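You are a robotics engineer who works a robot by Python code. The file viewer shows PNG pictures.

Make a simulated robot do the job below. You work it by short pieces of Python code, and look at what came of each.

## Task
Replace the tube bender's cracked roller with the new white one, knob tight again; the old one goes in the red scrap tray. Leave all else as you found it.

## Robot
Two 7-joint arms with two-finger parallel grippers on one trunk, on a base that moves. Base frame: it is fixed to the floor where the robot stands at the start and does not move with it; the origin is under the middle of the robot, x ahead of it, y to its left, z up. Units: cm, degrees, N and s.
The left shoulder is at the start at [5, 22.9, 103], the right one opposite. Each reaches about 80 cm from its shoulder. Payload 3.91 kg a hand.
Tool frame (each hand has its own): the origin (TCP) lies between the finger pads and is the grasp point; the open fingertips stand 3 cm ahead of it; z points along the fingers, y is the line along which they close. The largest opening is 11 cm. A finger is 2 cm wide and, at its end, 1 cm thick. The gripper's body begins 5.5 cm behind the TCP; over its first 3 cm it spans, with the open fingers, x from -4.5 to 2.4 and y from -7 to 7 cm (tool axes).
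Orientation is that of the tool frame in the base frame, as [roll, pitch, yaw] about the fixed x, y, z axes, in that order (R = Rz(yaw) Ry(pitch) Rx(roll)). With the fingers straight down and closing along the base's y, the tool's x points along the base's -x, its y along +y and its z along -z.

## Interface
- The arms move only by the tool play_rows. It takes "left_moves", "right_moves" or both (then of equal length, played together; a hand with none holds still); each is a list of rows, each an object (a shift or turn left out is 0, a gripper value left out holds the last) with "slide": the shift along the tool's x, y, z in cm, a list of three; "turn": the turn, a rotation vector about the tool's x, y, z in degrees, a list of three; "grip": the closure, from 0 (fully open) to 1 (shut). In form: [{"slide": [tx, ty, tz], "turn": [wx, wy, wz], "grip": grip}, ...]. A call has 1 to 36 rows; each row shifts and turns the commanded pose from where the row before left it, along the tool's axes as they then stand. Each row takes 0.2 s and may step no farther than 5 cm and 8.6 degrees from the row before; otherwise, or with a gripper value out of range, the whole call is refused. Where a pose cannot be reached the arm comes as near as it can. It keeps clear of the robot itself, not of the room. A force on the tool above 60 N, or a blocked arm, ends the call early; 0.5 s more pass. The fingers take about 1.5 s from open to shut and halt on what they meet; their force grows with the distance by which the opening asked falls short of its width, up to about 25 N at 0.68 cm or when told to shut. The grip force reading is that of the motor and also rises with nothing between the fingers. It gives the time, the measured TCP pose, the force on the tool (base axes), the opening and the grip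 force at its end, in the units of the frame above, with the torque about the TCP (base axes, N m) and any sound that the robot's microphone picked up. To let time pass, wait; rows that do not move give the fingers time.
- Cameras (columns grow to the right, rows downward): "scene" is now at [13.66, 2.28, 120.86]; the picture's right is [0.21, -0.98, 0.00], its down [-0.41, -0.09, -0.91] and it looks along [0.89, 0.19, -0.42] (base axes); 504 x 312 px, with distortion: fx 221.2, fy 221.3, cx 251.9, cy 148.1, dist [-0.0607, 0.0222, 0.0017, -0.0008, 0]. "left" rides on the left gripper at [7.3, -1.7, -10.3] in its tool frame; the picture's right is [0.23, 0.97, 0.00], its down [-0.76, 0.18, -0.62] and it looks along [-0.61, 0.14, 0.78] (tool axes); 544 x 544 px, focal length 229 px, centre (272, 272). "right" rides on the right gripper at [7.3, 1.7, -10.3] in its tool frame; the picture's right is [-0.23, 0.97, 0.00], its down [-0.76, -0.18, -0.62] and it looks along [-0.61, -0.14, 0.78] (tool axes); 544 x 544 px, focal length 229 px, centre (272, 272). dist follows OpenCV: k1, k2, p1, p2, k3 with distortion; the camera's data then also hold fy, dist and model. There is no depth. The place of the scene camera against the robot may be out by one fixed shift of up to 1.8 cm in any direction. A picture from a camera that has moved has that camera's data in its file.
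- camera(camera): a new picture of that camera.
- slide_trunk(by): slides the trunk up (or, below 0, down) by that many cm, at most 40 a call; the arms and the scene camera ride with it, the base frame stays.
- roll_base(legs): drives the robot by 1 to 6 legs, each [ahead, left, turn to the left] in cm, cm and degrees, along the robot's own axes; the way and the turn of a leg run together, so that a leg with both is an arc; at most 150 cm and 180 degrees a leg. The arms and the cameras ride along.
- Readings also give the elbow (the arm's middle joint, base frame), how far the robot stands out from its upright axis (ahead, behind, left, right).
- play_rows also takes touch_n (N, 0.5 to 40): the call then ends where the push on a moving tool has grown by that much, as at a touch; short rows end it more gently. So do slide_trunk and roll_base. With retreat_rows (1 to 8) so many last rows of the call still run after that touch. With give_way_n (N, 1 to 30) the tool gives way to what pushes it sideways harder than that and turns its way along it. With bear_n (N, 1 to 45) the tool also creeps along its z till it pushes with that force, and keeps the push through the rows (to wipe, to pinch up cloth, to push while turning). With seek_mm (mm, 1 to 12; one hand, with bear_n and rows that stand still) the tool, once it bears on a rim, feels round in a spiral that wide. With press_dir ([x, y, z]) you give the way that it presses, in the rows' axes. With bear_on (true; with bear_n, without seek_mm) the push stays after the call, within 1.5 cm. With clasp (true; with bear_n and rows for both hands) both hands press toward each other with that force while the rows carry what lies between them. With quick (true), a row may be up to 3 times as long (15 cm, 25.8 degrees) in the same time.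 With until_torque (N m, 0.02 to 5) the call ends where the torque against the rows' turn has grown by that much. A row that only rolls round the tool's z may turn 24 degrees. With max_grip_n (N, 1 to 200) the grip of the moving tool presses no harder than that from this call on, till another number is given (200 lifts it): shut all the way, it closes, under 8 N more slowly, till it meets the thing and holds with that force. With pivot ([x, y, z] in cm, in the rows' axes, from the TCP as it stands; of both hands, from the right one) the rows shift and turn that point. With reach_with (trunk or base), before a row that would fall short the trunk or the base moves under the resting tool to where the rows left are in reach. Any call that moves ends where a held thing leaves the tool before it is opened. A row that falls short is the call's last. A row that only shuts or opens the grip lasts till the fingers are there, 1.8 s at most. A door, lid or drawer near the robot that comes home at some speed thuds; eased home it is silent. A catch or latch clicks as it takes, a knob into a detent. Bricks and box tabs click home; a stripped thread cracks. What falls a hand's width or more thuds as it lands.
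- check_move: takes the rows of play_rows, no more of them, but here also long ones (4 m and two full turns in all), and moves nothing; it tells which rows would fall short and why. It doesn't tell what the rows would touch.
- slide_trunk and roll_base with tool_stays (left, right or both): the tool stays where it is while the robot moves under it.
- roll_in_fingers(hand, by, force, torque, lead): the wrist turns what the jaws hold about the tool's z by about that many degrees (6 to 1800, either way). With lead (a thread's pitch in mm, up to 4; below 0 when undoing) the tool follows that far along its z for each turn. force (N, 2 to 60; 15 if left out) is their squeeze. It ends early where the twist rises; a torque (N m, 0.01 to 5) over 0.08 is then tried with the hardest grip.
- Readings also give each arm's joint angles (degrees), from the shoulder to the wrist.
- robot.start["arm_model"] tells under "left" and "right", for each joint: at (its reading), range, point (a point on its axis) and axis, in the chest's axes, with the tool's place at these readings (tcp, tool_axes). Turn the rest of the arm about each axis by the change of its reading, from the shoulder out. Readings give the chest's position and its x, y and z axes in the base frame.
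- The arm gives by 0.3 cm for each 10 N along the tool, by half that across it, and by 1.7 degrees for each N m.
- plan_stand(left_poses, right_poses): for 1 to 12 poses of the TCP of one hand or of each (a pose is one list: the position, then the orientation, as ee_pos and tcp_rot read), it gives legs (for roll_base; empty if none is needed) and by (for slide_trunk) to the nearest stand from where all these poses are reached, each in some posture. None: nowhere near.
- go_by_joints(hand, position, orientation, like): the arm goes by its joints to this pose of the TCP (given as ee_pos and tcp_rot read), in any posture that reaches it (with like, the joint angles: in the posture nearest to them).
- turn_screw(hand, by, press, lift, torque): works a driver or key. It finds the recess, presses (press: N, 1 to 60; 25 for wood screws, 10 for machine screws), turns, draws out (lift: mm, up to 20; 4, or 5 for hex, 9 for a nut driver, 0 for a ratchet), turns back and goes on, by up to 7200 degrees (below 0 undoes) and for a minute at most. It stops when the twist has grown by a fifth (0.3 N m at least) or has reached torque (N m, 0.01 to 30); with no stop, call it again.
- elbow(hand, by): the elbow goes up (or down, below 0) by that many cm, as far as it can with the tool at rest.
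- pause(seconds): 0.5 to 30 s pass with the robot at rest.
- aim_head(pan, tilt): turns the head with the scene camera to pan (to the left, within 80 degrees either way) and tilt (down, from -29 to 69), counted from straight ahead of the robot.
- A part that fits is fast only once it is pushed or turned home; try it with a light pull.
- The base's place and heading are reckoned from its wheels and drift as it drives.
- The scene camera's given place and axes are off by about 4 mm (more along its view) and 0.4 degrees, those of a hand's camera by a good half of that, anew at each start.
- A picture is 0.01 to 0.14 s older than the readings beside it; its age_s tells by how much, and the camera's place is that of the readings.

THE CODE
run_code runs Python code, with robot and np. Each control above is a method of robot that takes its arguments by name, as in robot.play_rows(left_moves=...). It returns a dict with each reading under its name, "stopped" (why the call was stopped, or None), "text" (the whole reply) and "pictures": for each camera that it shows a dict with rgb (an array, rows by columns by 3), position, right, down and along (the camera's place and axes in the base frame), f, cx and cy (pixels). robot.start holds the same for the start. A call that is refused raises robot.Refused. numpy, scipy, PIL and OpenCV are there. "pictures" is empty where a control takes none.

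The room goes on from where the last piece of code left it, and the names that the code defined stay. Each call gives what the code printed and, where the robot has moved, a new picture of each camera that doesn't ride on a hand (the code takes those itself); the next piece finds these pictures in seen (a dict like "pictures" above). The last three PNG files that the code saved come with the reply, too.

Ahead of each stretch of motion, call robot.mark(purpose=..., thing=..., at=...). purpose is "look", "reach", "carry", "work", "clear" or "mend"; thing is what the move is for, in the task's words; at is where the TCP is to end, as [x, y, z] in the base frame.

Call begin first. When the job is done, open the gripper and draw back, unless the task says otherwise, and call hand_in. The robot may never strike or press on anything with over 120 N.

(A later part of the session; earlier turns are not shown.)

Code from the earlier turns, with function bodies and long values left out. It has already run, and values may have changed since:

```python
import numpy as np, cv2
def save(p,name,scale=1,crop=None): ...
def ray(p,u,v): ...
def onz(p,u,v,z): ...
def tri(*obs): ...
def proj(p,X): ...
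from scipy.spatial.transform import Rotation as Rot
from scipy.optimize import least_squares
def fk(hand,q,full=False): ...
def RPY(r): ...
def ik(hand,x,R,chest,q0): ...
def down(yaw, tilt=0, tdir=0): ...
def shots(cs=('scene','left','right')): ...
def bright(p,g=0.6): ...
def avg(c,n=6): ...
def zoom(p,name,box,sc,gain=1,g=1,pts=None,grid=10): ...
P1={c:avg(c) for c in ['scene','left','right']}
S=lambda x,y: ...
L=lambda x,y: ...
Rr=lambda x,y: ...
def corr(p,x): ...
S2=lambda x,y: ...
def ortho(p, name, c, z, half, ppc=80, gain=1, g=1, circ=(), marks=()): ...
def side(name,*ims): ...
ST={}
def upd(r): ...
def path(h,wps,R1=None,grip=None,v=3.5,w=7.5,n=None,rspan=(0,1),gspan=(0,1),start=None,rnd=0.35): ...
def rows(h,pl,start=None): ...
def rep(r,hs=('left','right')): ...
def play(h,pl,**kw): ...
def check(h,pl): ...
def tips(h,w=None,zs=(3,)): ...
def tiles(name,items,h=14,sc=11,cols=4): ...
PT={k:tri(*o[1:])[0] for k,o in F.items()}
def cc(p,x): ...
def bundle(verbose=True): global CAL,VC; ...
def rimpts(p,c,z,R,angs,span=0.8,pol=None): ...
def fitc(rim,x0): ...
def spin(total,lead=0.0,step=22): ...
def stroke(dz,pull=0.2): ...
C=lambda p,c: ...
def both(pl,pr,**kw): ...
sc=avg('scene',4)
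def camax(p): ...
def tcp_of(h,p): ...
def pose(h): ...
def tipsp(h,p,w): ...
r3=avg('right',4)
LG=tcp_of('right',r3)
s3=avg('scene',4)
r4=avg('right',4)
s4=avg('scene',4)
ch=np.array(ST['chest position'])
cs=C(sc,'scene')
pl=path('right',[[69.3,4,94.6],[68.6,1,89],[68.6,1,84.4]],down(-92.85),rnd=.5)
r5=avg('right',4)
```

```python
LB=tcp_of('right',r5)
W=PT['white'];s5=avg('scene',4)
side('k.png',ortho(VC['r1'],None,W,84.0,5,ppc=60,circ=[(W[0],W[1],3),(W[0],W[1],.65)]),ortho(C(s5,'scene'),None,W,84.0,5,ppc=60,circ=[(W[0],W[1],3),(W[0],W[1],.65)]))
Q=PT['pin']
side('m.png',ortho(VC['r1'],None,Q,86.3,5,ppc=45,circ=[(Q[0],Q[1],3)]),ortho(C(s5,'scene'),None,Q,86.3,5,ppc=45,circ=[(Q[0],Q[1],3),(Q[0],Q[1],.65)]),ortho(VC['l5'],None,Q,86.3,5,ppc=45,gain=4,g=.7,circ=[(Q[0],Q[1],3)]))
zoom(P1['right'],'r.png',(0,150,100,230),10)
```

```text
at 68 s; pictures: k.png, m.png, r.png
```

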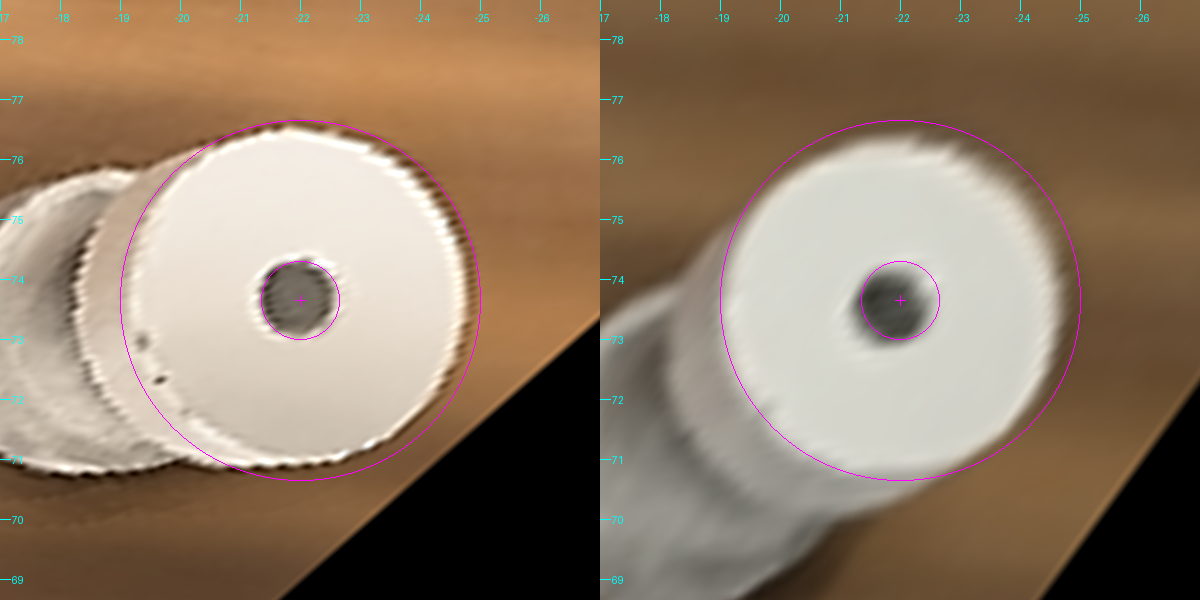

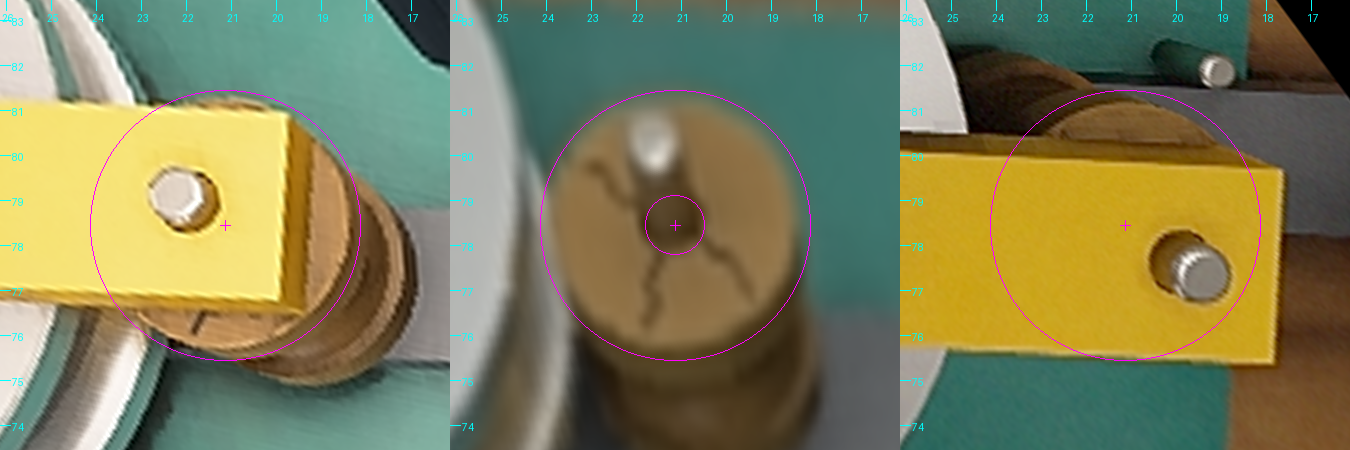

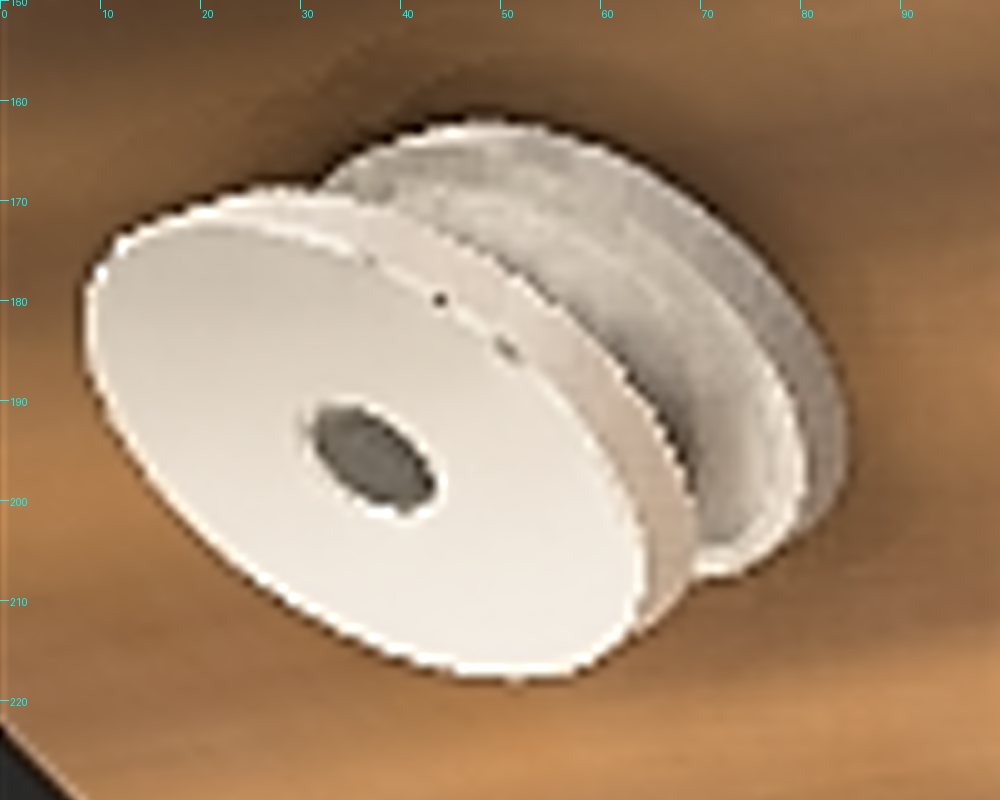

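```python
robot.mark(purpose='clear',thing='yellow link',at=[68.6,1,88])
rep(robot.play_rows(right_moves=[{'grip':0.5}]),('right',))
r5b=avg('right',3)
robot.mark(purpose='reach',thing='cracked roller',at=[78.46,21.16,85.6])
pl=path('right',[[68.8,1.3,92],[77.5,19,93.5],[78.46,21.16,92]],down(-92.85),grip=0.27,gspan=(.3,.9),rnd=.45)
play('right',pl)
r6=avg('right',4);print(tcp_of('right',r6)[0])
zoom(r6,'r.png',(130,60,420,320),4,grid=20)
ortho(C(r6,'right'),'k.png',Q,86.3,5,ppc=70,circ=[(Q[0],Q[1],2.8)])
```

```text
t 69.0 stopped None
right [68.55, 0.94, 83.28] [179.8, 0.1, 87.3] F [0.5, 0.0, 0.2] M [-0.02, 0.03, -0.02] w 5.5 0.2 q [102.5, 40.3, -103.6, 130.2, -86.4, 79.8, 1.4] el [65.89, -28.35, 107.31]
["right joints allow a turn about the tool's z of: [170.0, -170.0]"]
t 72.1 stopped None
right [78.44, 20.93, 92.06] [179.8, 0.0, 87.0] F [0.6, -0.6, 0.0] M [-0.04, -0.02, -0.01] w 8.06 0.0 q [106.6, 0.4, -94.6, 80.6, -73.1, 88.3, -7.3] el [71.15, -8.1, 111.09]
["right joints allow a turn about the tool's z of: [210.0, -160.0]"]
[78.51 21.05 91.89]
at 72 s; pictures: scene, r.png, k.png
```

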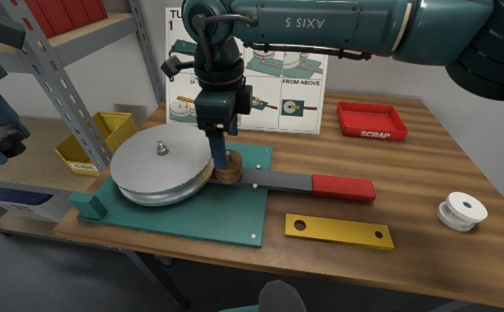

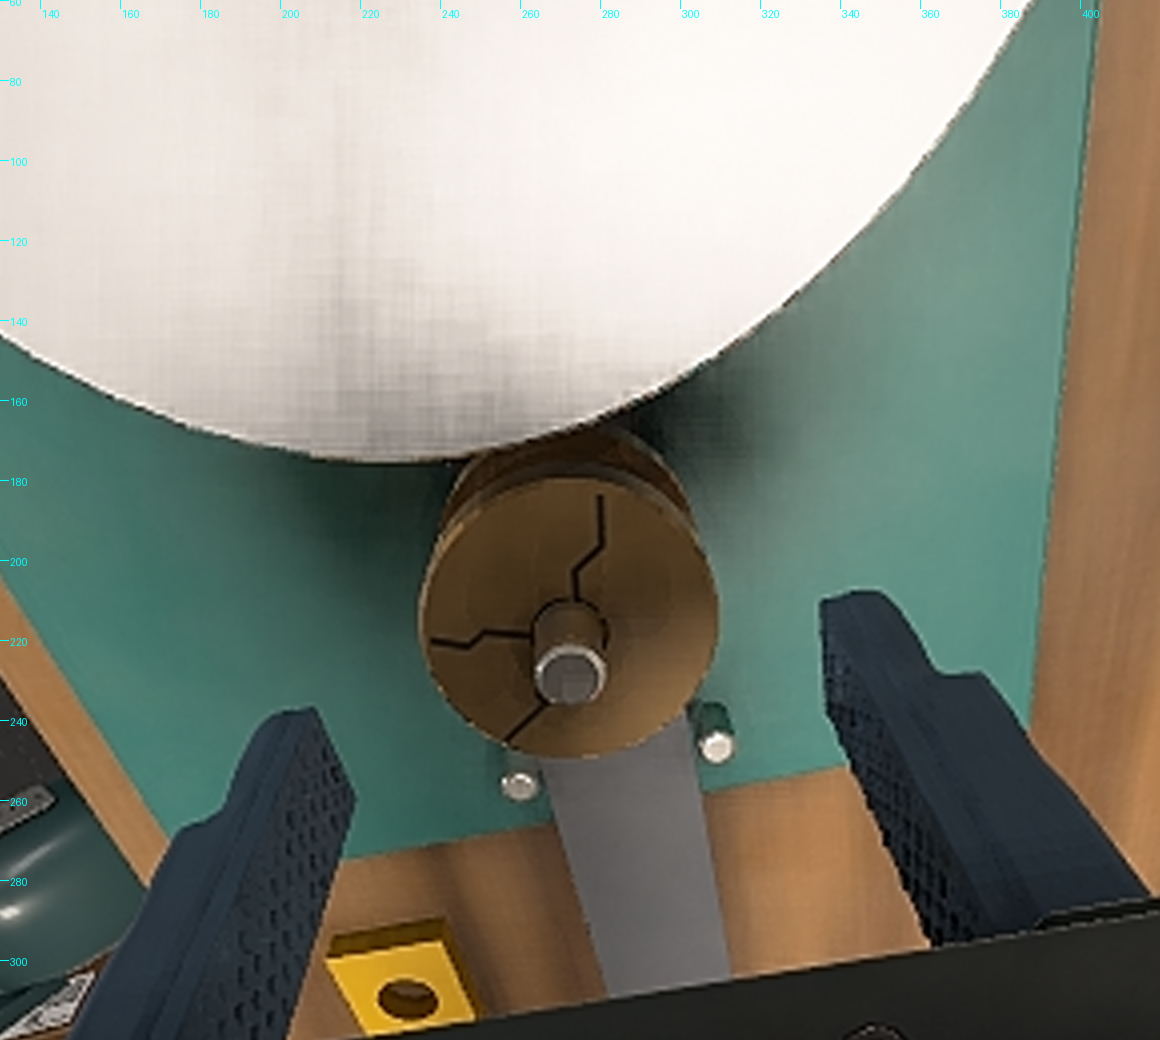

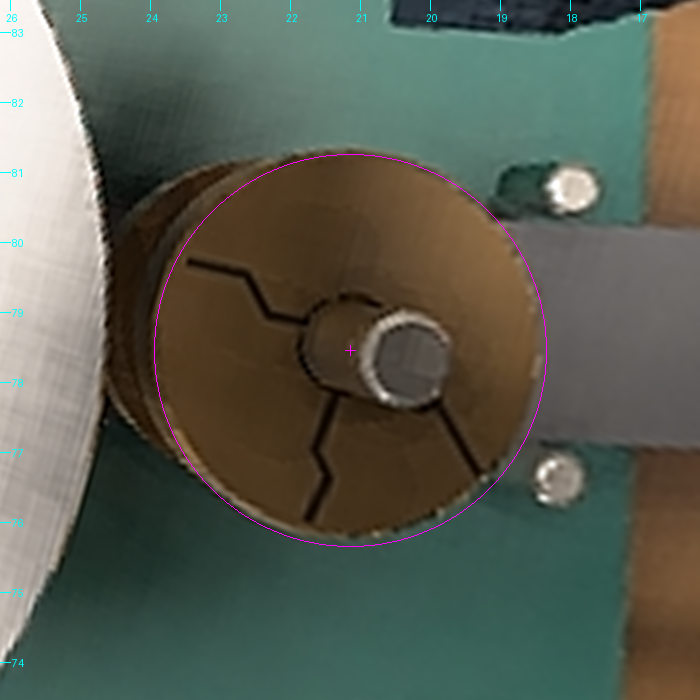

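```python
pl=path('right',[[78.5,21.2,85.7]],down(-92.85),grip=0.35,n=4)
r=rep(robot.play_rows(right_moves=rows('right',pl)+[{'grip':1.0},{},{}]),('right',))
r7=avg('right',4);RG=tcp_of('right',r7);print(RG[0],Rot.from_matrix(RG[1]).as_euler('xyz',degrees=True))
zoom(r7,'r.png',(180,160,380,320),6,grid=20)
print('sheet',onz(cs,958/3,406/3,80),onz(cs,502/3,374/3,80))
p,R=RG
for tl in (0,6,10):
    pl=path('right',[[78.5,21.2,94],[88,-9,94],[101,-13.7,90],[101,-13.7,84]],down(-20,tl,0),rspan=(.25,.85),n=30)
    check('right',pl)
```

```text
t 74.4 stopped None
right [78.5, 21.09, 85.64] [-179.7, 0.0, 87.0] F [0.5, 0.2, 0.3] M [0.01, 0.0, 0.01] w 5.54 25.5 q [101.4, -0.2, -99.7, 82.0, -77.0, 82.2, -6.4] el [71.88, -7.81, 108.41]
["right joints allow a turn about the tool's z of: [200.0, -160.0]"]
[78.68 21.13 85.7 ] [-179.73   -0.     87.02]
sheet [95.95  0.22 80.  ] [96.86 42.24 80.  ]
every row is in reach
every row is in reach
every row is in reach
at 74 s; pictures: scene, r.png
```

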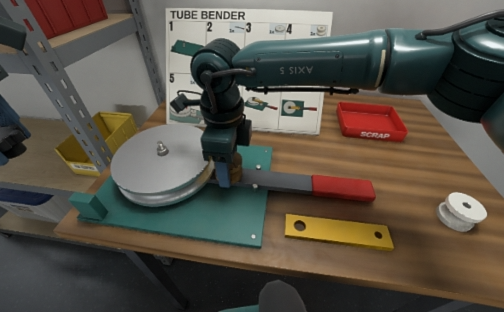

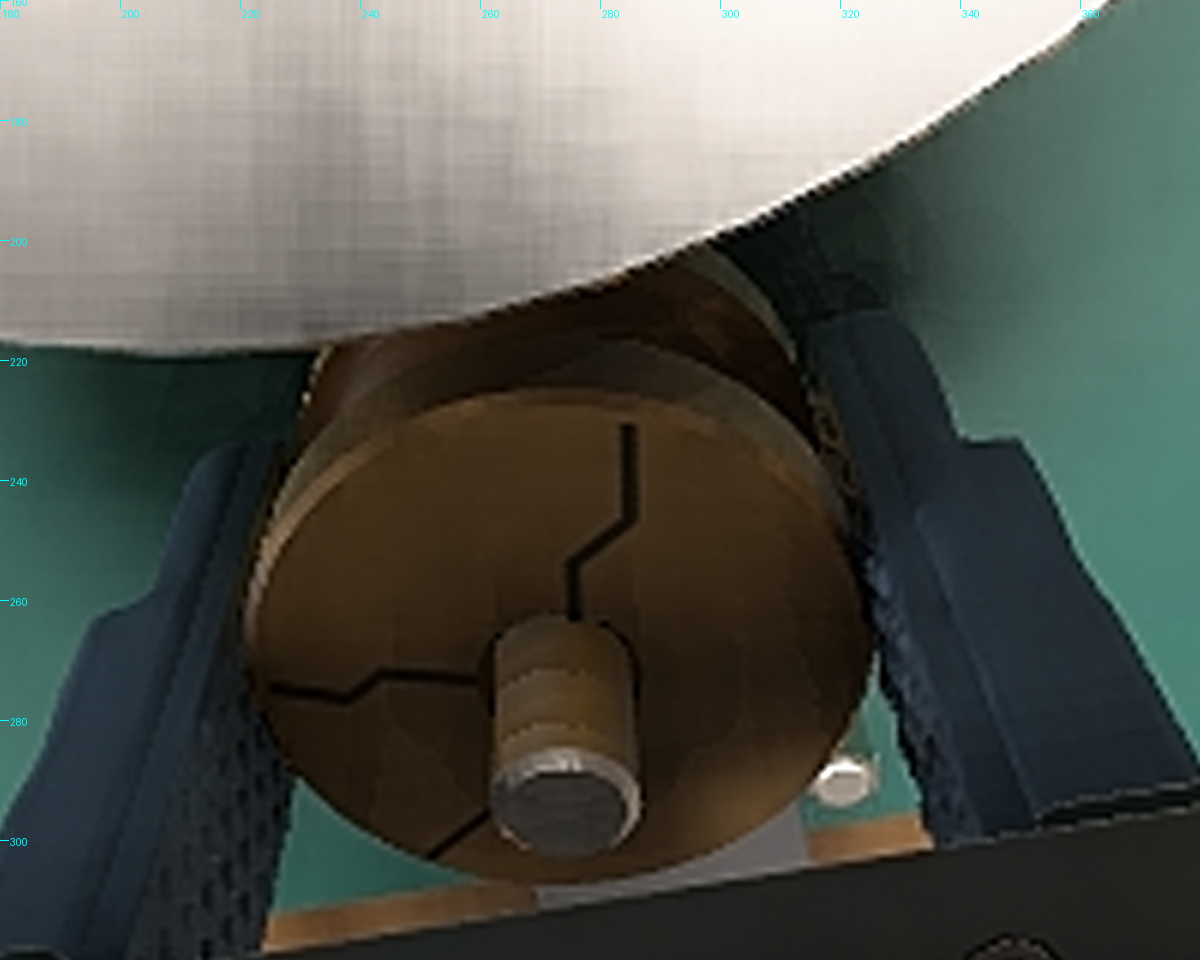

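```python
robot.mark(purpose='carry',thing='cracked roller',at=[100.8,-13.8,83.6])
p,R=pose('right')
a=path('right',[p+[0,0,7.6]],n=7,start=(p,R))
play('right',a)
r8=avg('right',3);s8=avg('scene',4)
zoom(s8,'s.png',(190,110,290,200),9,g=.8)
print(ST['right_ft_force'])
```

```text
t 76.2 stopped None
right [78.41, 21.1, 93.49] [-179.7, 0.0, 87.0] F [0.0, -0.4, -0.5] M [0.02, 0.03, 0.03] w 5.54 24.5 q [107.8, -0.1, -93.9, 79.2, -71.5, 89.7, -8.1] el [70.94, -8.06, 111.88]
["right joints allow a turn about the tool's z of: [210.0, -160.0]"]
[0.0, -0.4, -0.5]
at 76 s; pictures: scene, s.png
```

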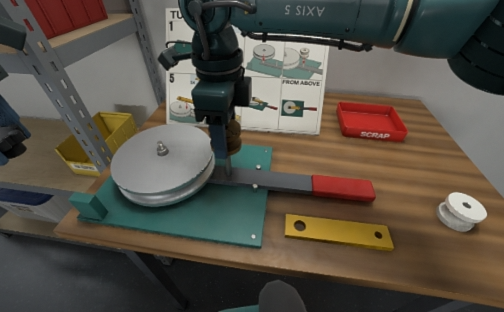

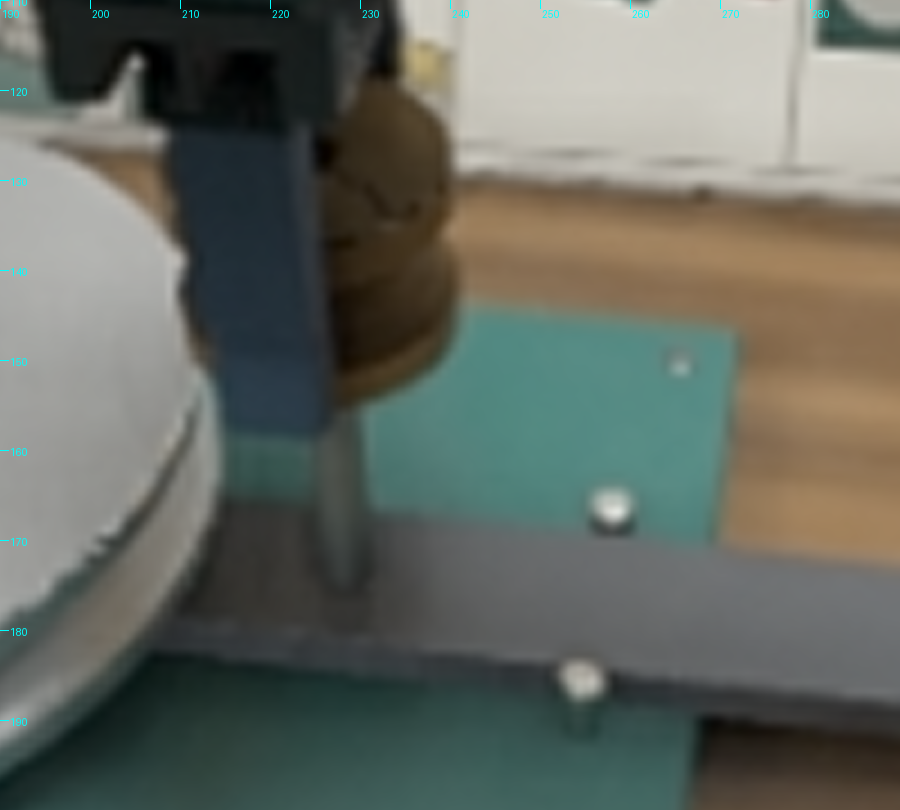

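```python
pl=path('right',[[87,-12,94],[100.8,-13.8,92],[100.8,-13.8,84.8]],down(-20),rspan=(.0,.8),rnd=.5)
print(len(pl));check('right',pl)
play('right',pl)
r9=avg('right',3);zoom(r9,'r.png',(0,0,544,320),2.5,grid=20)
```

```text
21
every row is in reach
t 80.8 stopped None
right [100.91, -13.84, 85.08] [-179.8, 0.1, 160.3] F [-0.4, 0.1, -0.6] M [0.0, -0.01, 0.0] w 5.55 24.8 q [92.5, 19.9, -94.1, 32.8, -86.2, 90.2, -147.2] el [71.3, -18.45, 103.88]
["right joints allow a turn about the tool's z of: [320.0, -20.0]"]
at 81 s; pictures: scene, r.png
```

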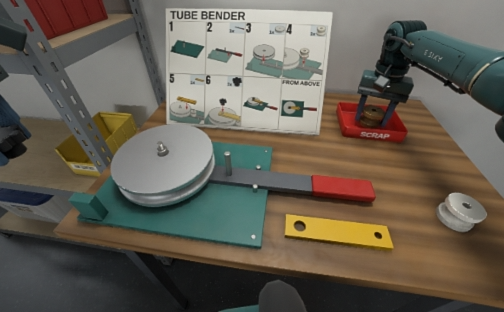

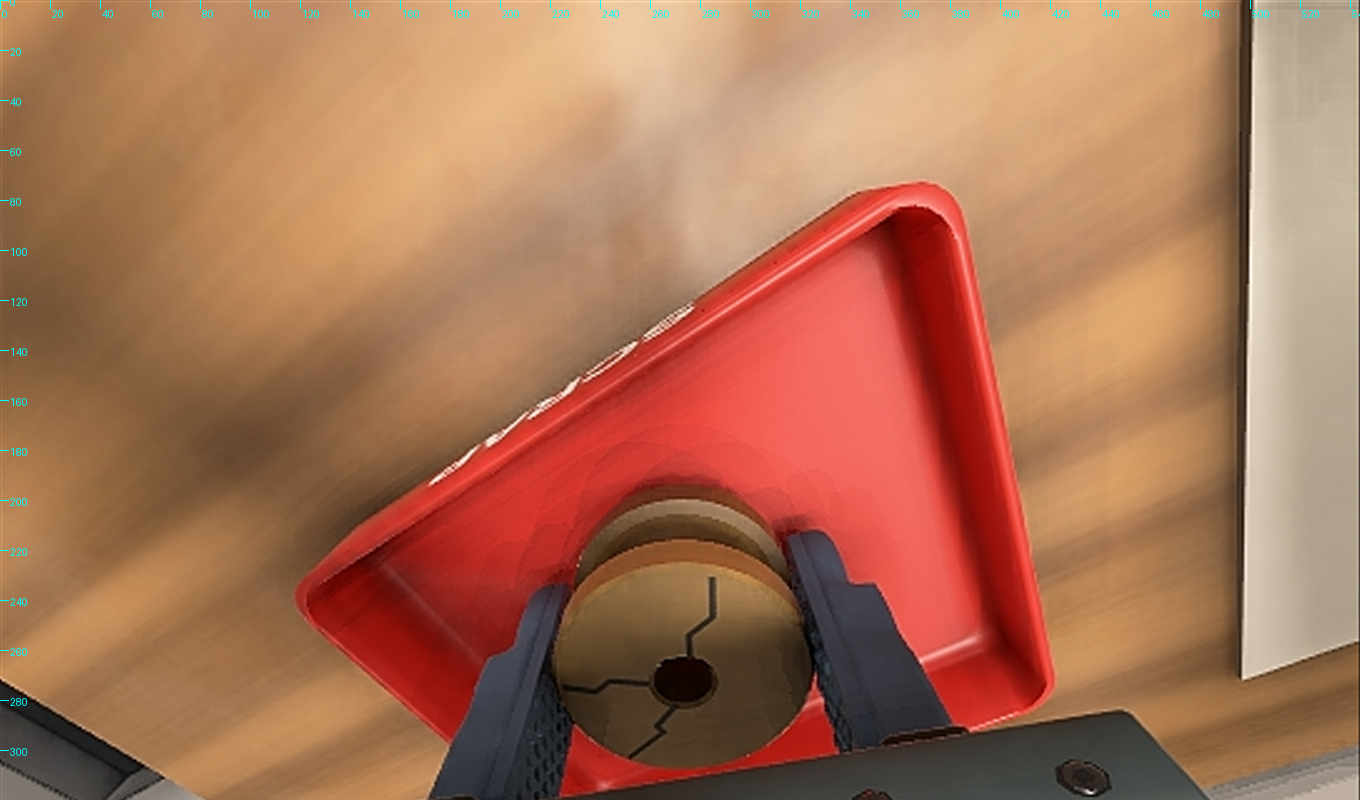

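```python
r=rep(robot.play_rows(right_moves=[{'slide':[0,0,.3]}]*7,touch_n=3),('right',))
zc=ST['right_ee_pos'][2]
assert r['stopped'] and 83<zc<84.4, zc
robot.mark(purpose='clear',thing='cracked roller',at=[100.8,-13.8,90])
rep(robot.play_rows(right_moves=[{'grip':0.33}]),('right',))
robot.mark(purpose='reach',thing='new white roller',at=[73.6,-21.95,83.4])
p,R=pose('right')
pl=path('right',[[100.7,-13.8,92.5],[73.6,-21.95,94],[73.6,-21.95,89.5]],down(-92.85),grip=0.27,rspan=(.2,.95),gspan=(.3,.8),rnd=.4)
print(len(pl));check('right',pl)
play('right',pl)
r10=avg('right',4);print(tcp_of('right',r10)[0])
zoom(r10,'r.png',(130,60,420,320),4,grid=20)
ortho(C(r10,'right'),'k.png',[73.6,-21.95],84.0,5,ppc=70,circ=[(73.6,-21.95,2.8),(73.6,-21.95,.68)])
```

```text
t 82.6 stopped stopped in row 7 (right hand): the force on the tool changed by as much as was asked; the commanded pose now lies on the row's line, as far along as the tool got
right [100.91, -13.93, 83.71] [-179.8, 0.0, 160.3] F [0.4, -0.4, 0.3] M [-0.01, 0.01, 0.01] w 5.55 24.7 q [91.2, 19.8, -94.2, 32.5, -86.4, 89.0, -147.3] el [71.09, -18.39, 103.45]
["right joints allow a turn about the tool's z of: [320.0, -20.0]", "stopped in row 7 (right hand): the force on the tool changed by as much as was asked; the commanded pose now lies on the row's line, as far along as the tool got"]
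t 83.4 stopped None
right [100.91, -13.92, 83.7] [-179.8, 0.0, 160.3] F [-0.2, -0.3, -0.2] M [-0.01, 0.01, 0.0] w 7.34 0.0 q [91.2, 19.8, -94.2, 32.6, -86.4, 88.9, -147.3] el [71.09, -18.39, 103.45]
["right joints allow a turn about the tool's z of: [320.0, -20.0]"]
18
every row is in reach
t 87.4 stopped None
right [73.48, -21.95, 89.37] [-180.0, 0.0, 87.0] F [0.4, -0.7, 0.4] M [0.0, -0.02, -0.01] w 8.02 0.1 q [101.6, 78.1, -92.3, 118.7, -83.5, 96.8, -45.7] el [49.37, -39.97, 104.43]
["right joints allow a turn about the tool's z of: [210.0, -120.0]"]
[ 73.47 -21.84  89.12]
at 87 s; pictures: scene, r.png, k.png
```

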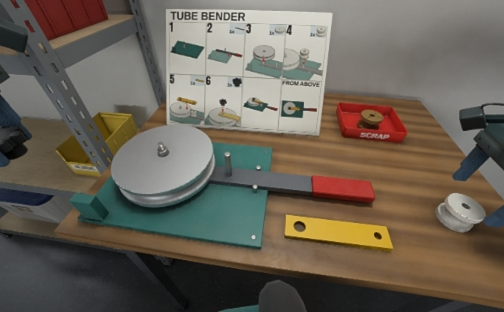

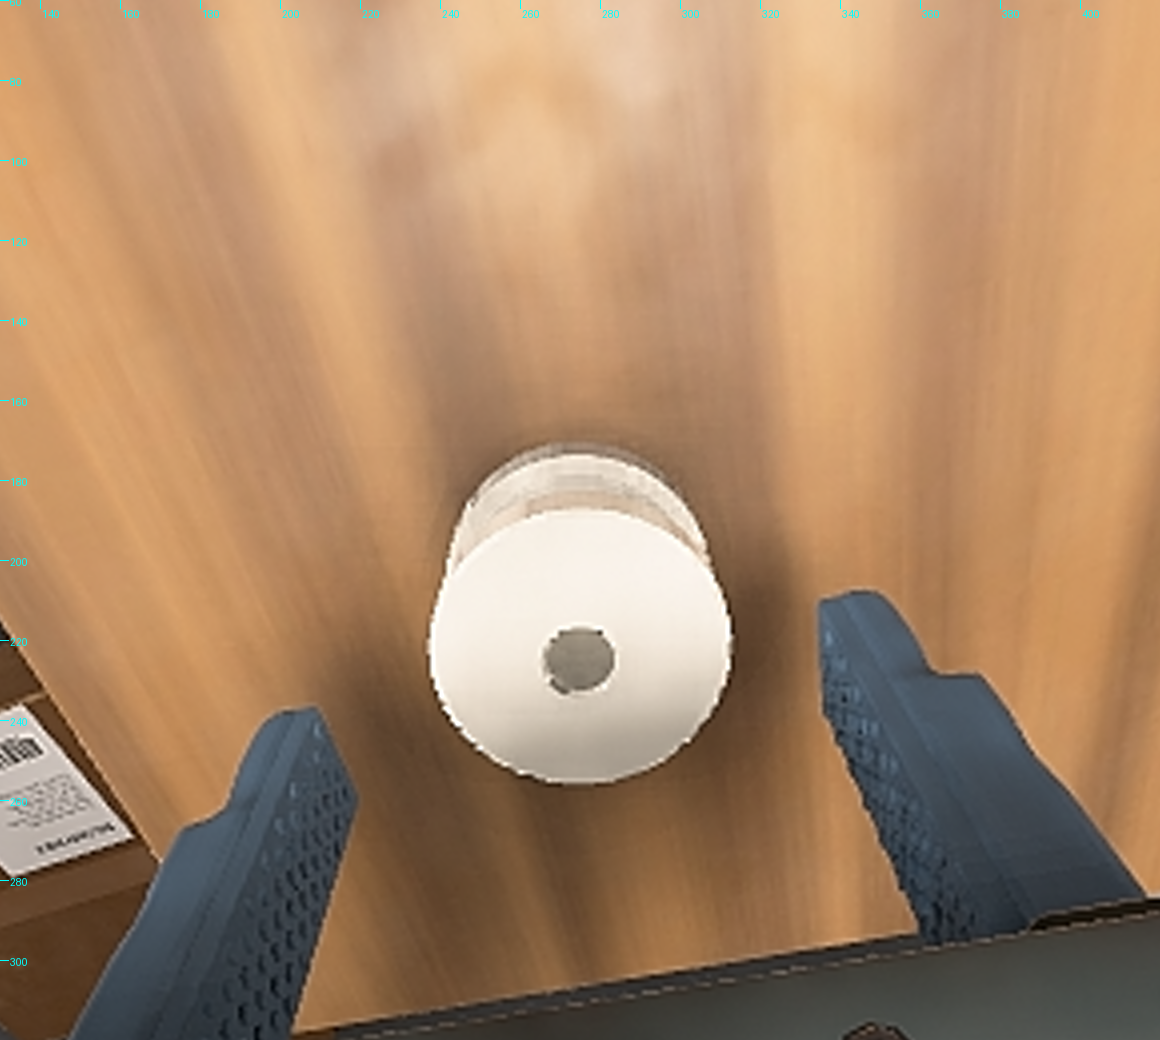

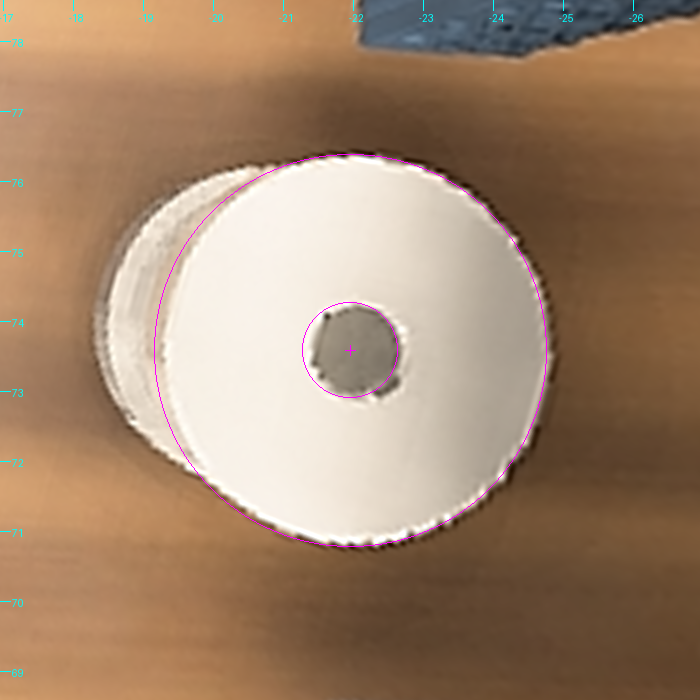

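```python
def pose(h):
    x,R=tcp_of(h,robot.camera(camera=h)['pictures'][h])
    x2,R2=np.array(ST[h+'_ee_pos'],float),RPY(ST[h+'_tcp_rot'])
    return (x+x2)/2,Rot.from_matrix([R,R2]).mean().as_matrix()
p,R=pose('right');print(p)
pl=path('right',[[p[0]+.13,p[1]-.23,83.42]],down(-92.85),grip=0.35,n=4)
r=rep(robot.play_rows(right_moves=rows('right',pl)+[{'grip':1.0},{},{}]),('right',))
r11=avg('right',4);print(tcp_of('right',r11)[0])
zoom(r11,'r.png',(180,160,380,320),6,grid=20)
zoom(r9,'q.png',(180,160,380,320),6,grid=20)
```

```text
[ 73.48 -21.89  89.25]
t 89.7 stopped None
right [73.53, -22.28, 83.54] [179.8, 0.0, 87.5] F [0.3, 0.3, 0.3] M [0.0, 0.01, 0.03] w 5.56 25.1 q [94.3, 79.1, -95.7, 119.5, -90.2, 88.1, -46.8] el [49.55, -40.05, 103.19]
["right joints allow a turn about the tool's z of: [210.0, -120.0]"]
[ 73.73 -22.18  83.26]
at 90 s; pictures: scene, r.png, q.png
```

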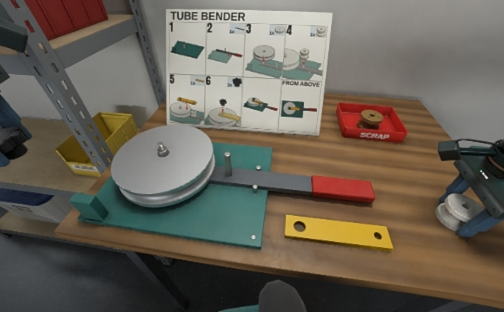

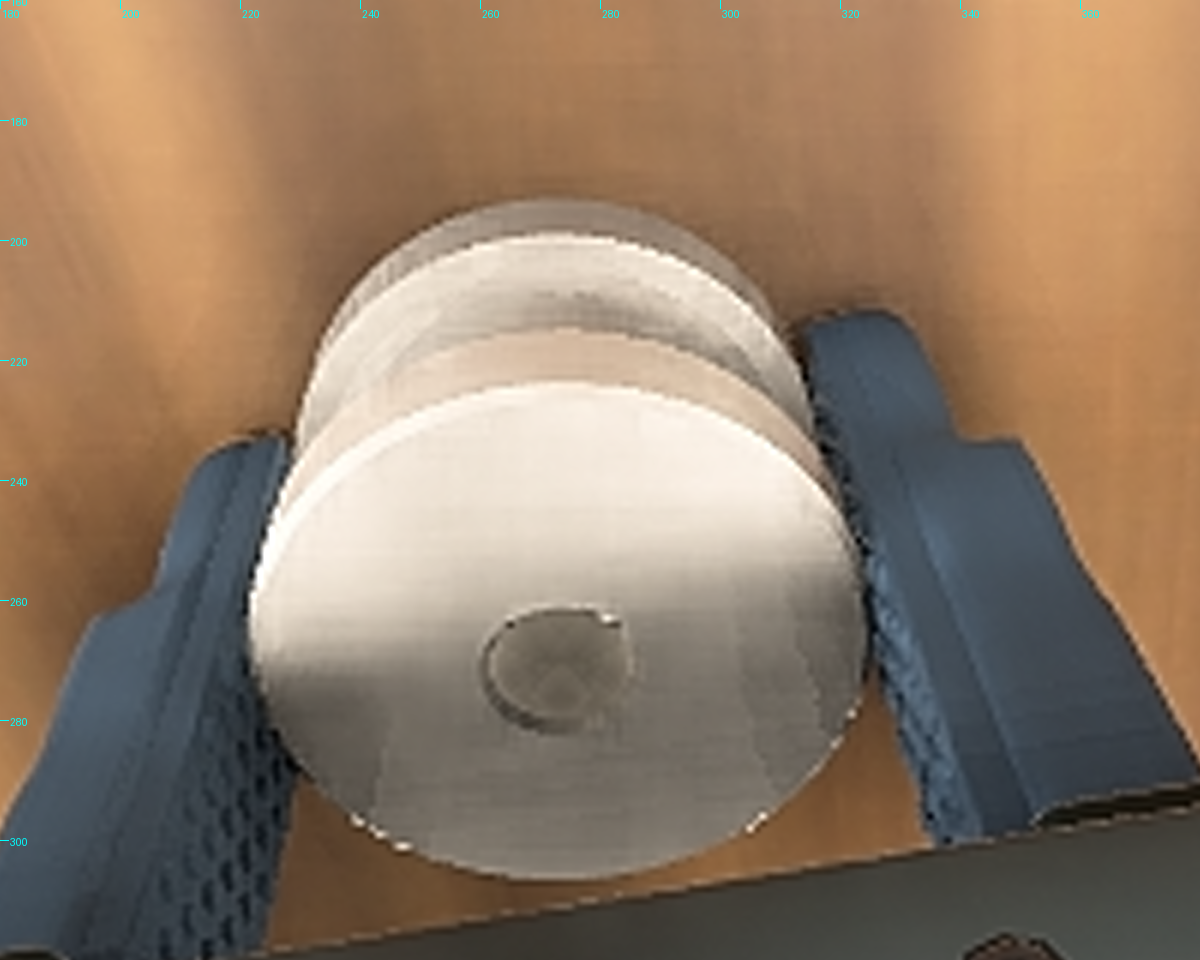

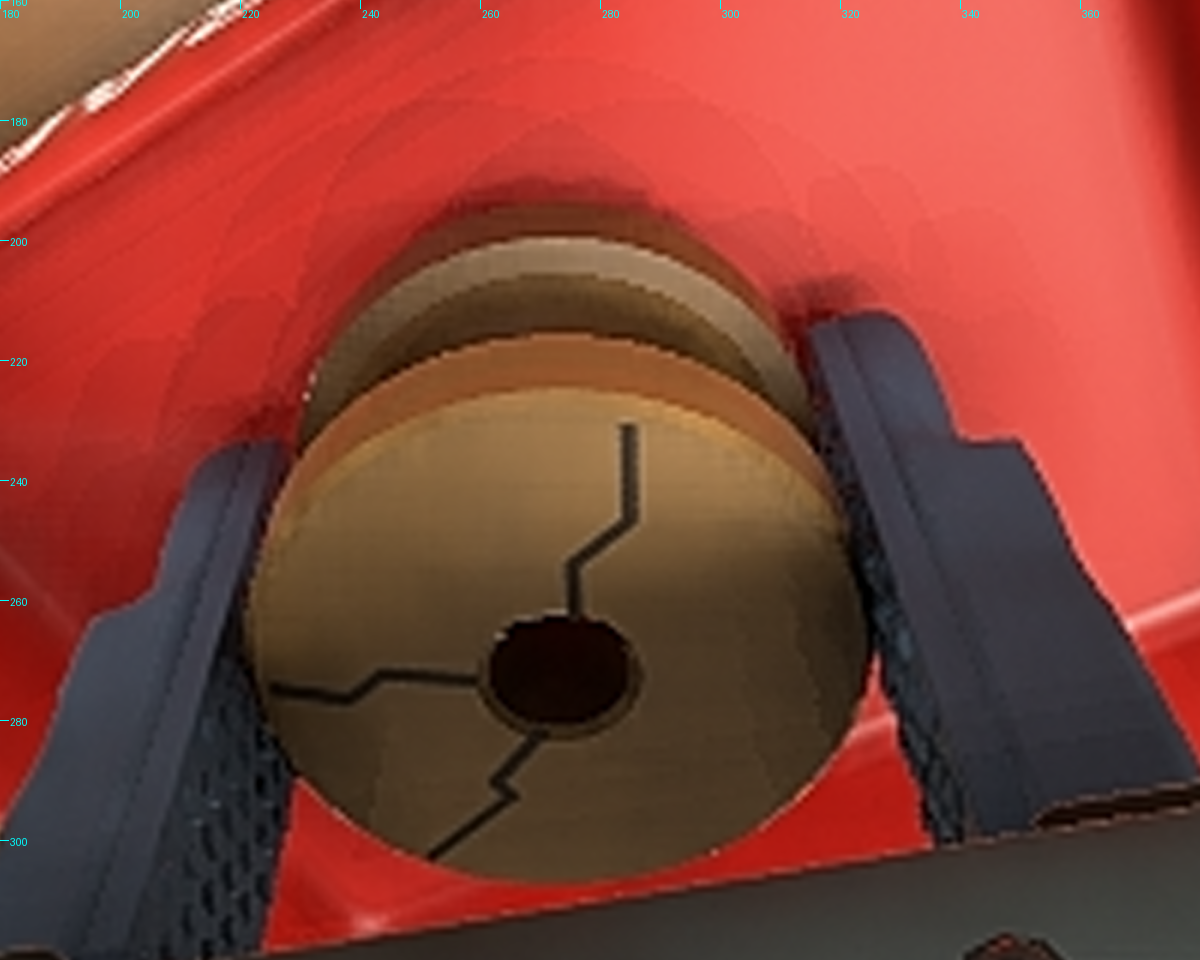

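```python
s11=avg('scene',4)
robot.mark(purpose='carry',thing='new white roller',at=[78.53,21.15,85.7])
p,R=pose('right')
pl=path('right',[[p[0],p[1],91],[78.3,17,94.5],[78.53,21.15,92.3]],down(-92.85),rnd=.45,start=(p,R))
print(len(pl));check('right',pl)
play('right',pl)
r12=avg('right',4);print(tcp_of('right',r12)[0],pose('right')[0])
zoom(r12,'r.png',(0,0,544,320),2.5,grid=20)
zoom(r6,'q.png',(0,0,544,320),2.5,grid=20)
s12=avg('scene',4);zoom(s12,'s.png',(190,110,290,200),9,g=.8)
```

```text
20
every row is in reach
t 94.1 stopped None
right [78.6, 21.32, 92.33] [180.0, 0.1, 86.8] F [-0.7, -0.9, -1.0] M [0.01, 0.01, 0.0] w 5.56 24.7 q [104.4, -0.2, -91.9, 79.4, -75.5, 90.7, -7.1] el [71.4, -7.75, 110.62]
["right joints allow a turn about the tool's z of: [210.0, -160.0]"]
[78.63 21.48 92.27] [78.62 21.4  92.3 ]
at 94 s; pictures: scene, r.png, q.png, s.png
```

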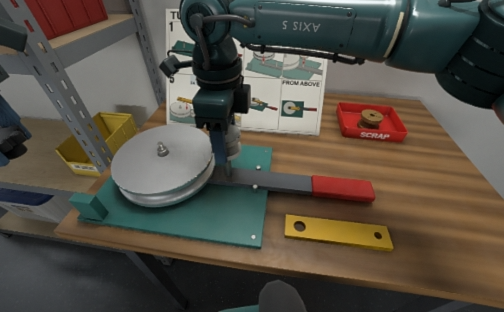

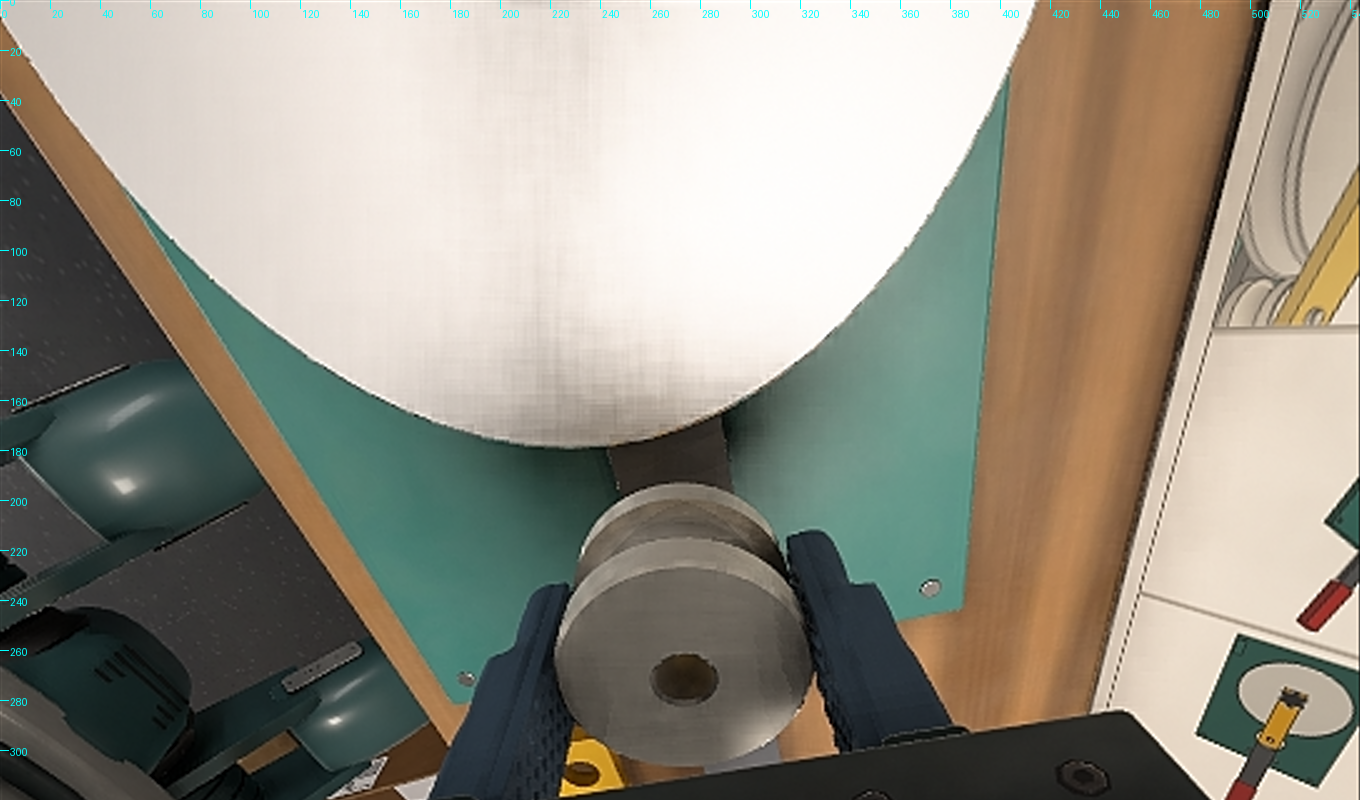

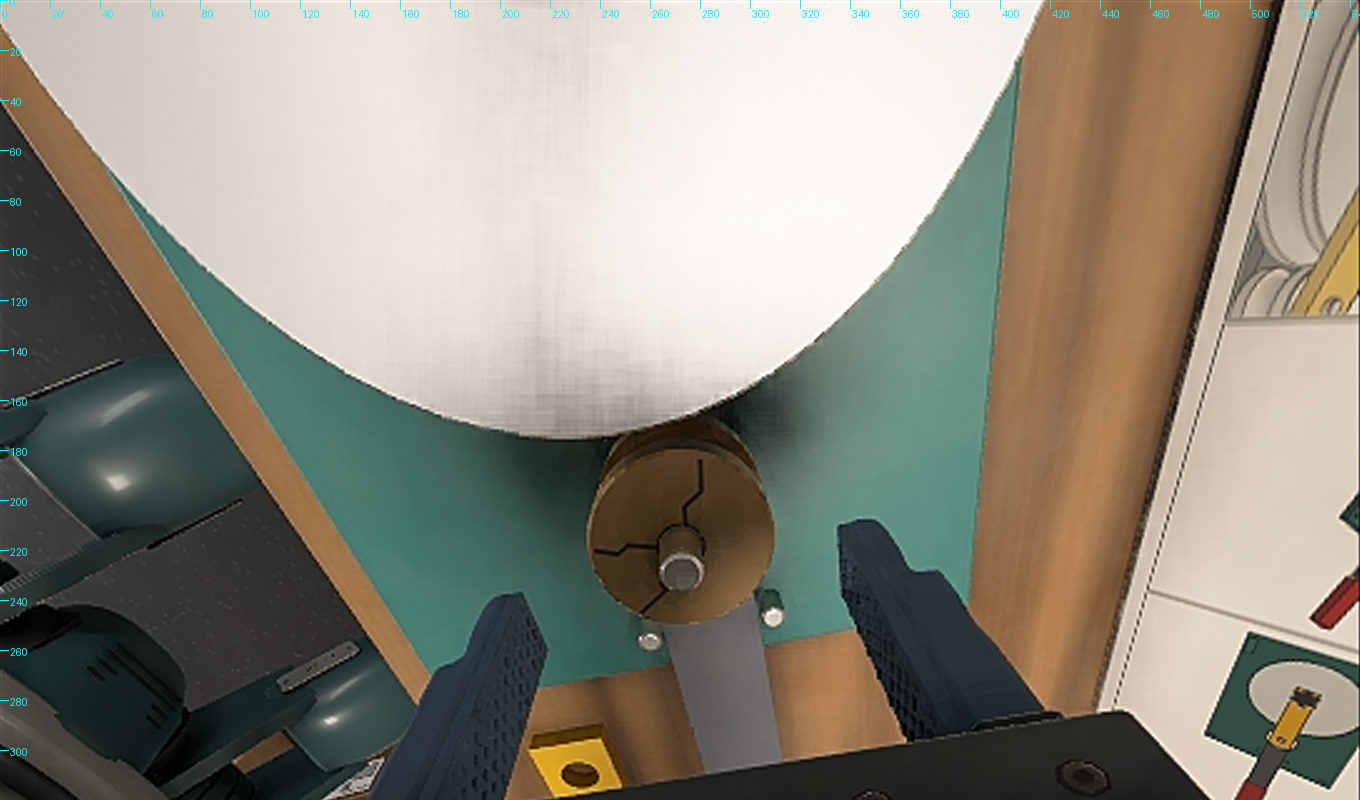

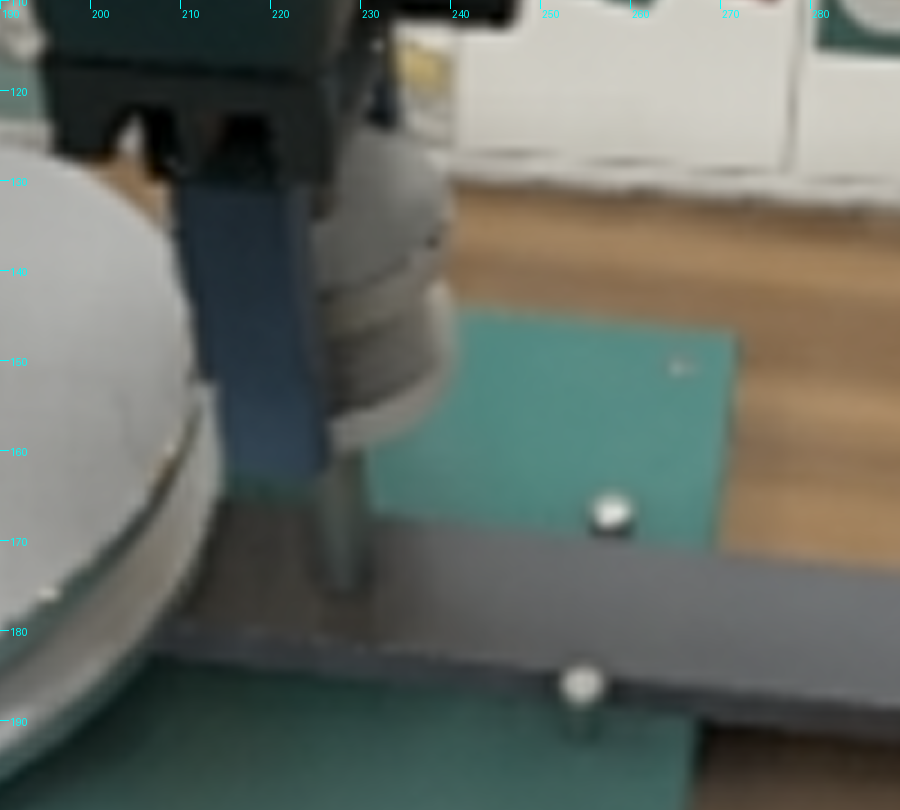

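```python
FC=np.array([79.12,34.39]);FZ=86.6;FR=9.75
def locate(p,h,angs,verbose=True):
    q=C(p,h)
    for it in range(2):
        uv=rimpts(q,FC,FZ,FR,angs,span=.6 if it==0 else .3,pol=-1)
        ok=(uv[:,0]>3)&(uv[:,0]<540)&(uv[:,1]>3)
        uv=uv[ok];q0=C(p,h)
        def sh(x):
            w=dict(q0);w['position']=q0['position']+x;return w
        f=lambda x:np.r_[[(np.linalg.norm(onz(sh(x),u,v,FZ)[:2]-FC)-FR)/.03 for u,v in uv],x/.15]
        o=least_squares(f,np.zeros(3),loss='soft_l1');q=sh(o.x)
    x,R=tcp_of(h,p)
    if verbose:print('shift',o.x,'n',len(uv),'res',np.median(abs(o.fun[:-3]))*.03,'tcp',x+o.x)
    return q,x+o.x,R
A=np.arange(-150,-20,3)
q6,x6,R6=locate(r6,'right',A);q7,x7,R7=locate(r7,'right',A);q8,x8,R8=locate(r8,'right',A);q12,x12,R12=locate(r12,'right',A)
pin6=onz(q6,272.3,229.4,88.0);pin7=onz(q7,274.2,295.2,88.0);print('pin',pin6,pin7,tri((q6,272.3,229.4),(q7,274.2,295.2)))
print('bolts',onz(q12,466/2.5,679/2.5,81.05),onz(q12,931/2.5,588/2.5,81.05),PT['bolt'],PT['bolt2'])
hole7=onz(q7,273.3,272.7,86.3);print('hole',hole7,R7.T@(hole7-x7))
```

```text
shift [-0.09 -0.07  0.06] n 41 res 0.01583269410926924 tcp [78.42 20.98 91.95]
shift [-0.24  0.04  0.09] n 38 res 0.008905844710946909 tcp [78.44 21.17 85.79]
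shift [-0.05 -0.16  0.13] n 41 res 0.01799062356293568 tcp [78.4  21.14 93.47]
shift [-0.03 -0.13  0.14] n 41 res 0.015169948556664536 tcp [78.6  21.35 92.41]
pin [78.44 21.08 88.  ] [78.45 20.96 88.  ] (array([78.5 , 21.22, 88.27]), [0.02, 0.02])
bolts [66.08 15.06 81.05] [87.66 14.04 81.05] [66.24 15.11 81.08] [87.48 14.07 81.08]
hole [78.42 21.01 86.3 ] [-0.17 -0.01 -0.51]
at 94 s; pictures: none, as the robot has not moved
```

```python
def nudge(h,d,R1=None,n=2,**kw):
    p,R=pose(h)
    rv=np.zeros(3) if R1 is None else np.degrees(Rot.from_matrix(R.T@R1).as_rotvec())
    return rep(robot.play_rows(**{h+'_moves':[{'slide':(R.T@np.array(d)/n).tolist(),'turn':(rv/n).tolist()}]*n},**kw),(h,))
nudge('right',[-0.17,-0.22,-0.6])
r13=avg('right',4);q13,x13,R13=locate(r13,'right',A)
```

```text
t 94.8 stopped None
right [78.52, 21.15, 91.64] [179.9, -0.1, 86.9] F [-0.2, -0.3, -0.9] M [-0.01, 0.0, -0.01] w 5.56 25.0 q [103.9, 0.3, -92.3, 80.5, -75.9, 90.1, -6.7] el [71.52, -8.06, 110.13]
["right joints allow a turn about the tool's z of: [210.0, -160.0]"]
shift [-0.05  0.08  0.19] n 41 res 0.027016048224021816 tcp [78.4  21.13 91.77]
at 95 s; pictures: scene
```

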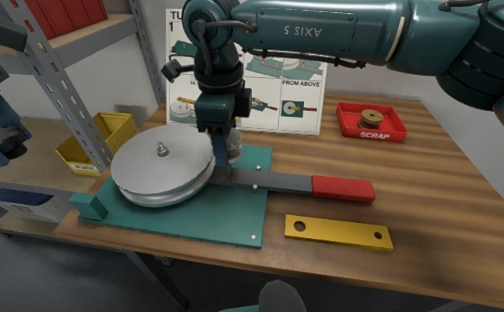

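```python
p,R=pose('right')
dn=R.T@np.array([0,0,-1.0])
rw=[{'slide':(dn*d).tolist()} for d in [.25]*4+[.5]*9+[.25]*5]
r=rep(robot.play_rows(right_moves=rw,touch_n=8),('right',))
r14=avg('right',4);zoom(r14,'r.png',(180,160,380,320),6,grid=20)
s14=avg('scene',4);zoom(s14,'s.png',(190,110,290,200),9,g=.8)
```

```text
t 98.9 stopped stopped in row 18 (right hand): the force on the tool changed by as much as was asked; the commanded pose now lies on the row's line, as far along as the tool got
right [78.42, 20.99, 85.95] [179.9, -0.1, 86.9] F [-0.2, 0.2, 0.9] M [-0.03, -0.04, 0.01] w 5.56 24.9 q [98.6, 0.3, -96.5, 82.3, -80.6, 84.8, -5.5] el [72.13, -8.21, 106.92]
["right joints allow a turn about the tool's z of: [180.0, -160.0]", "stopped in row 18 (right hand): the force on the tool changed by as much as was asked; the commanded pose now lies on the row's line, as far along as the tool got"]
at 99 s; pictures: scene, r.png, s.png
```

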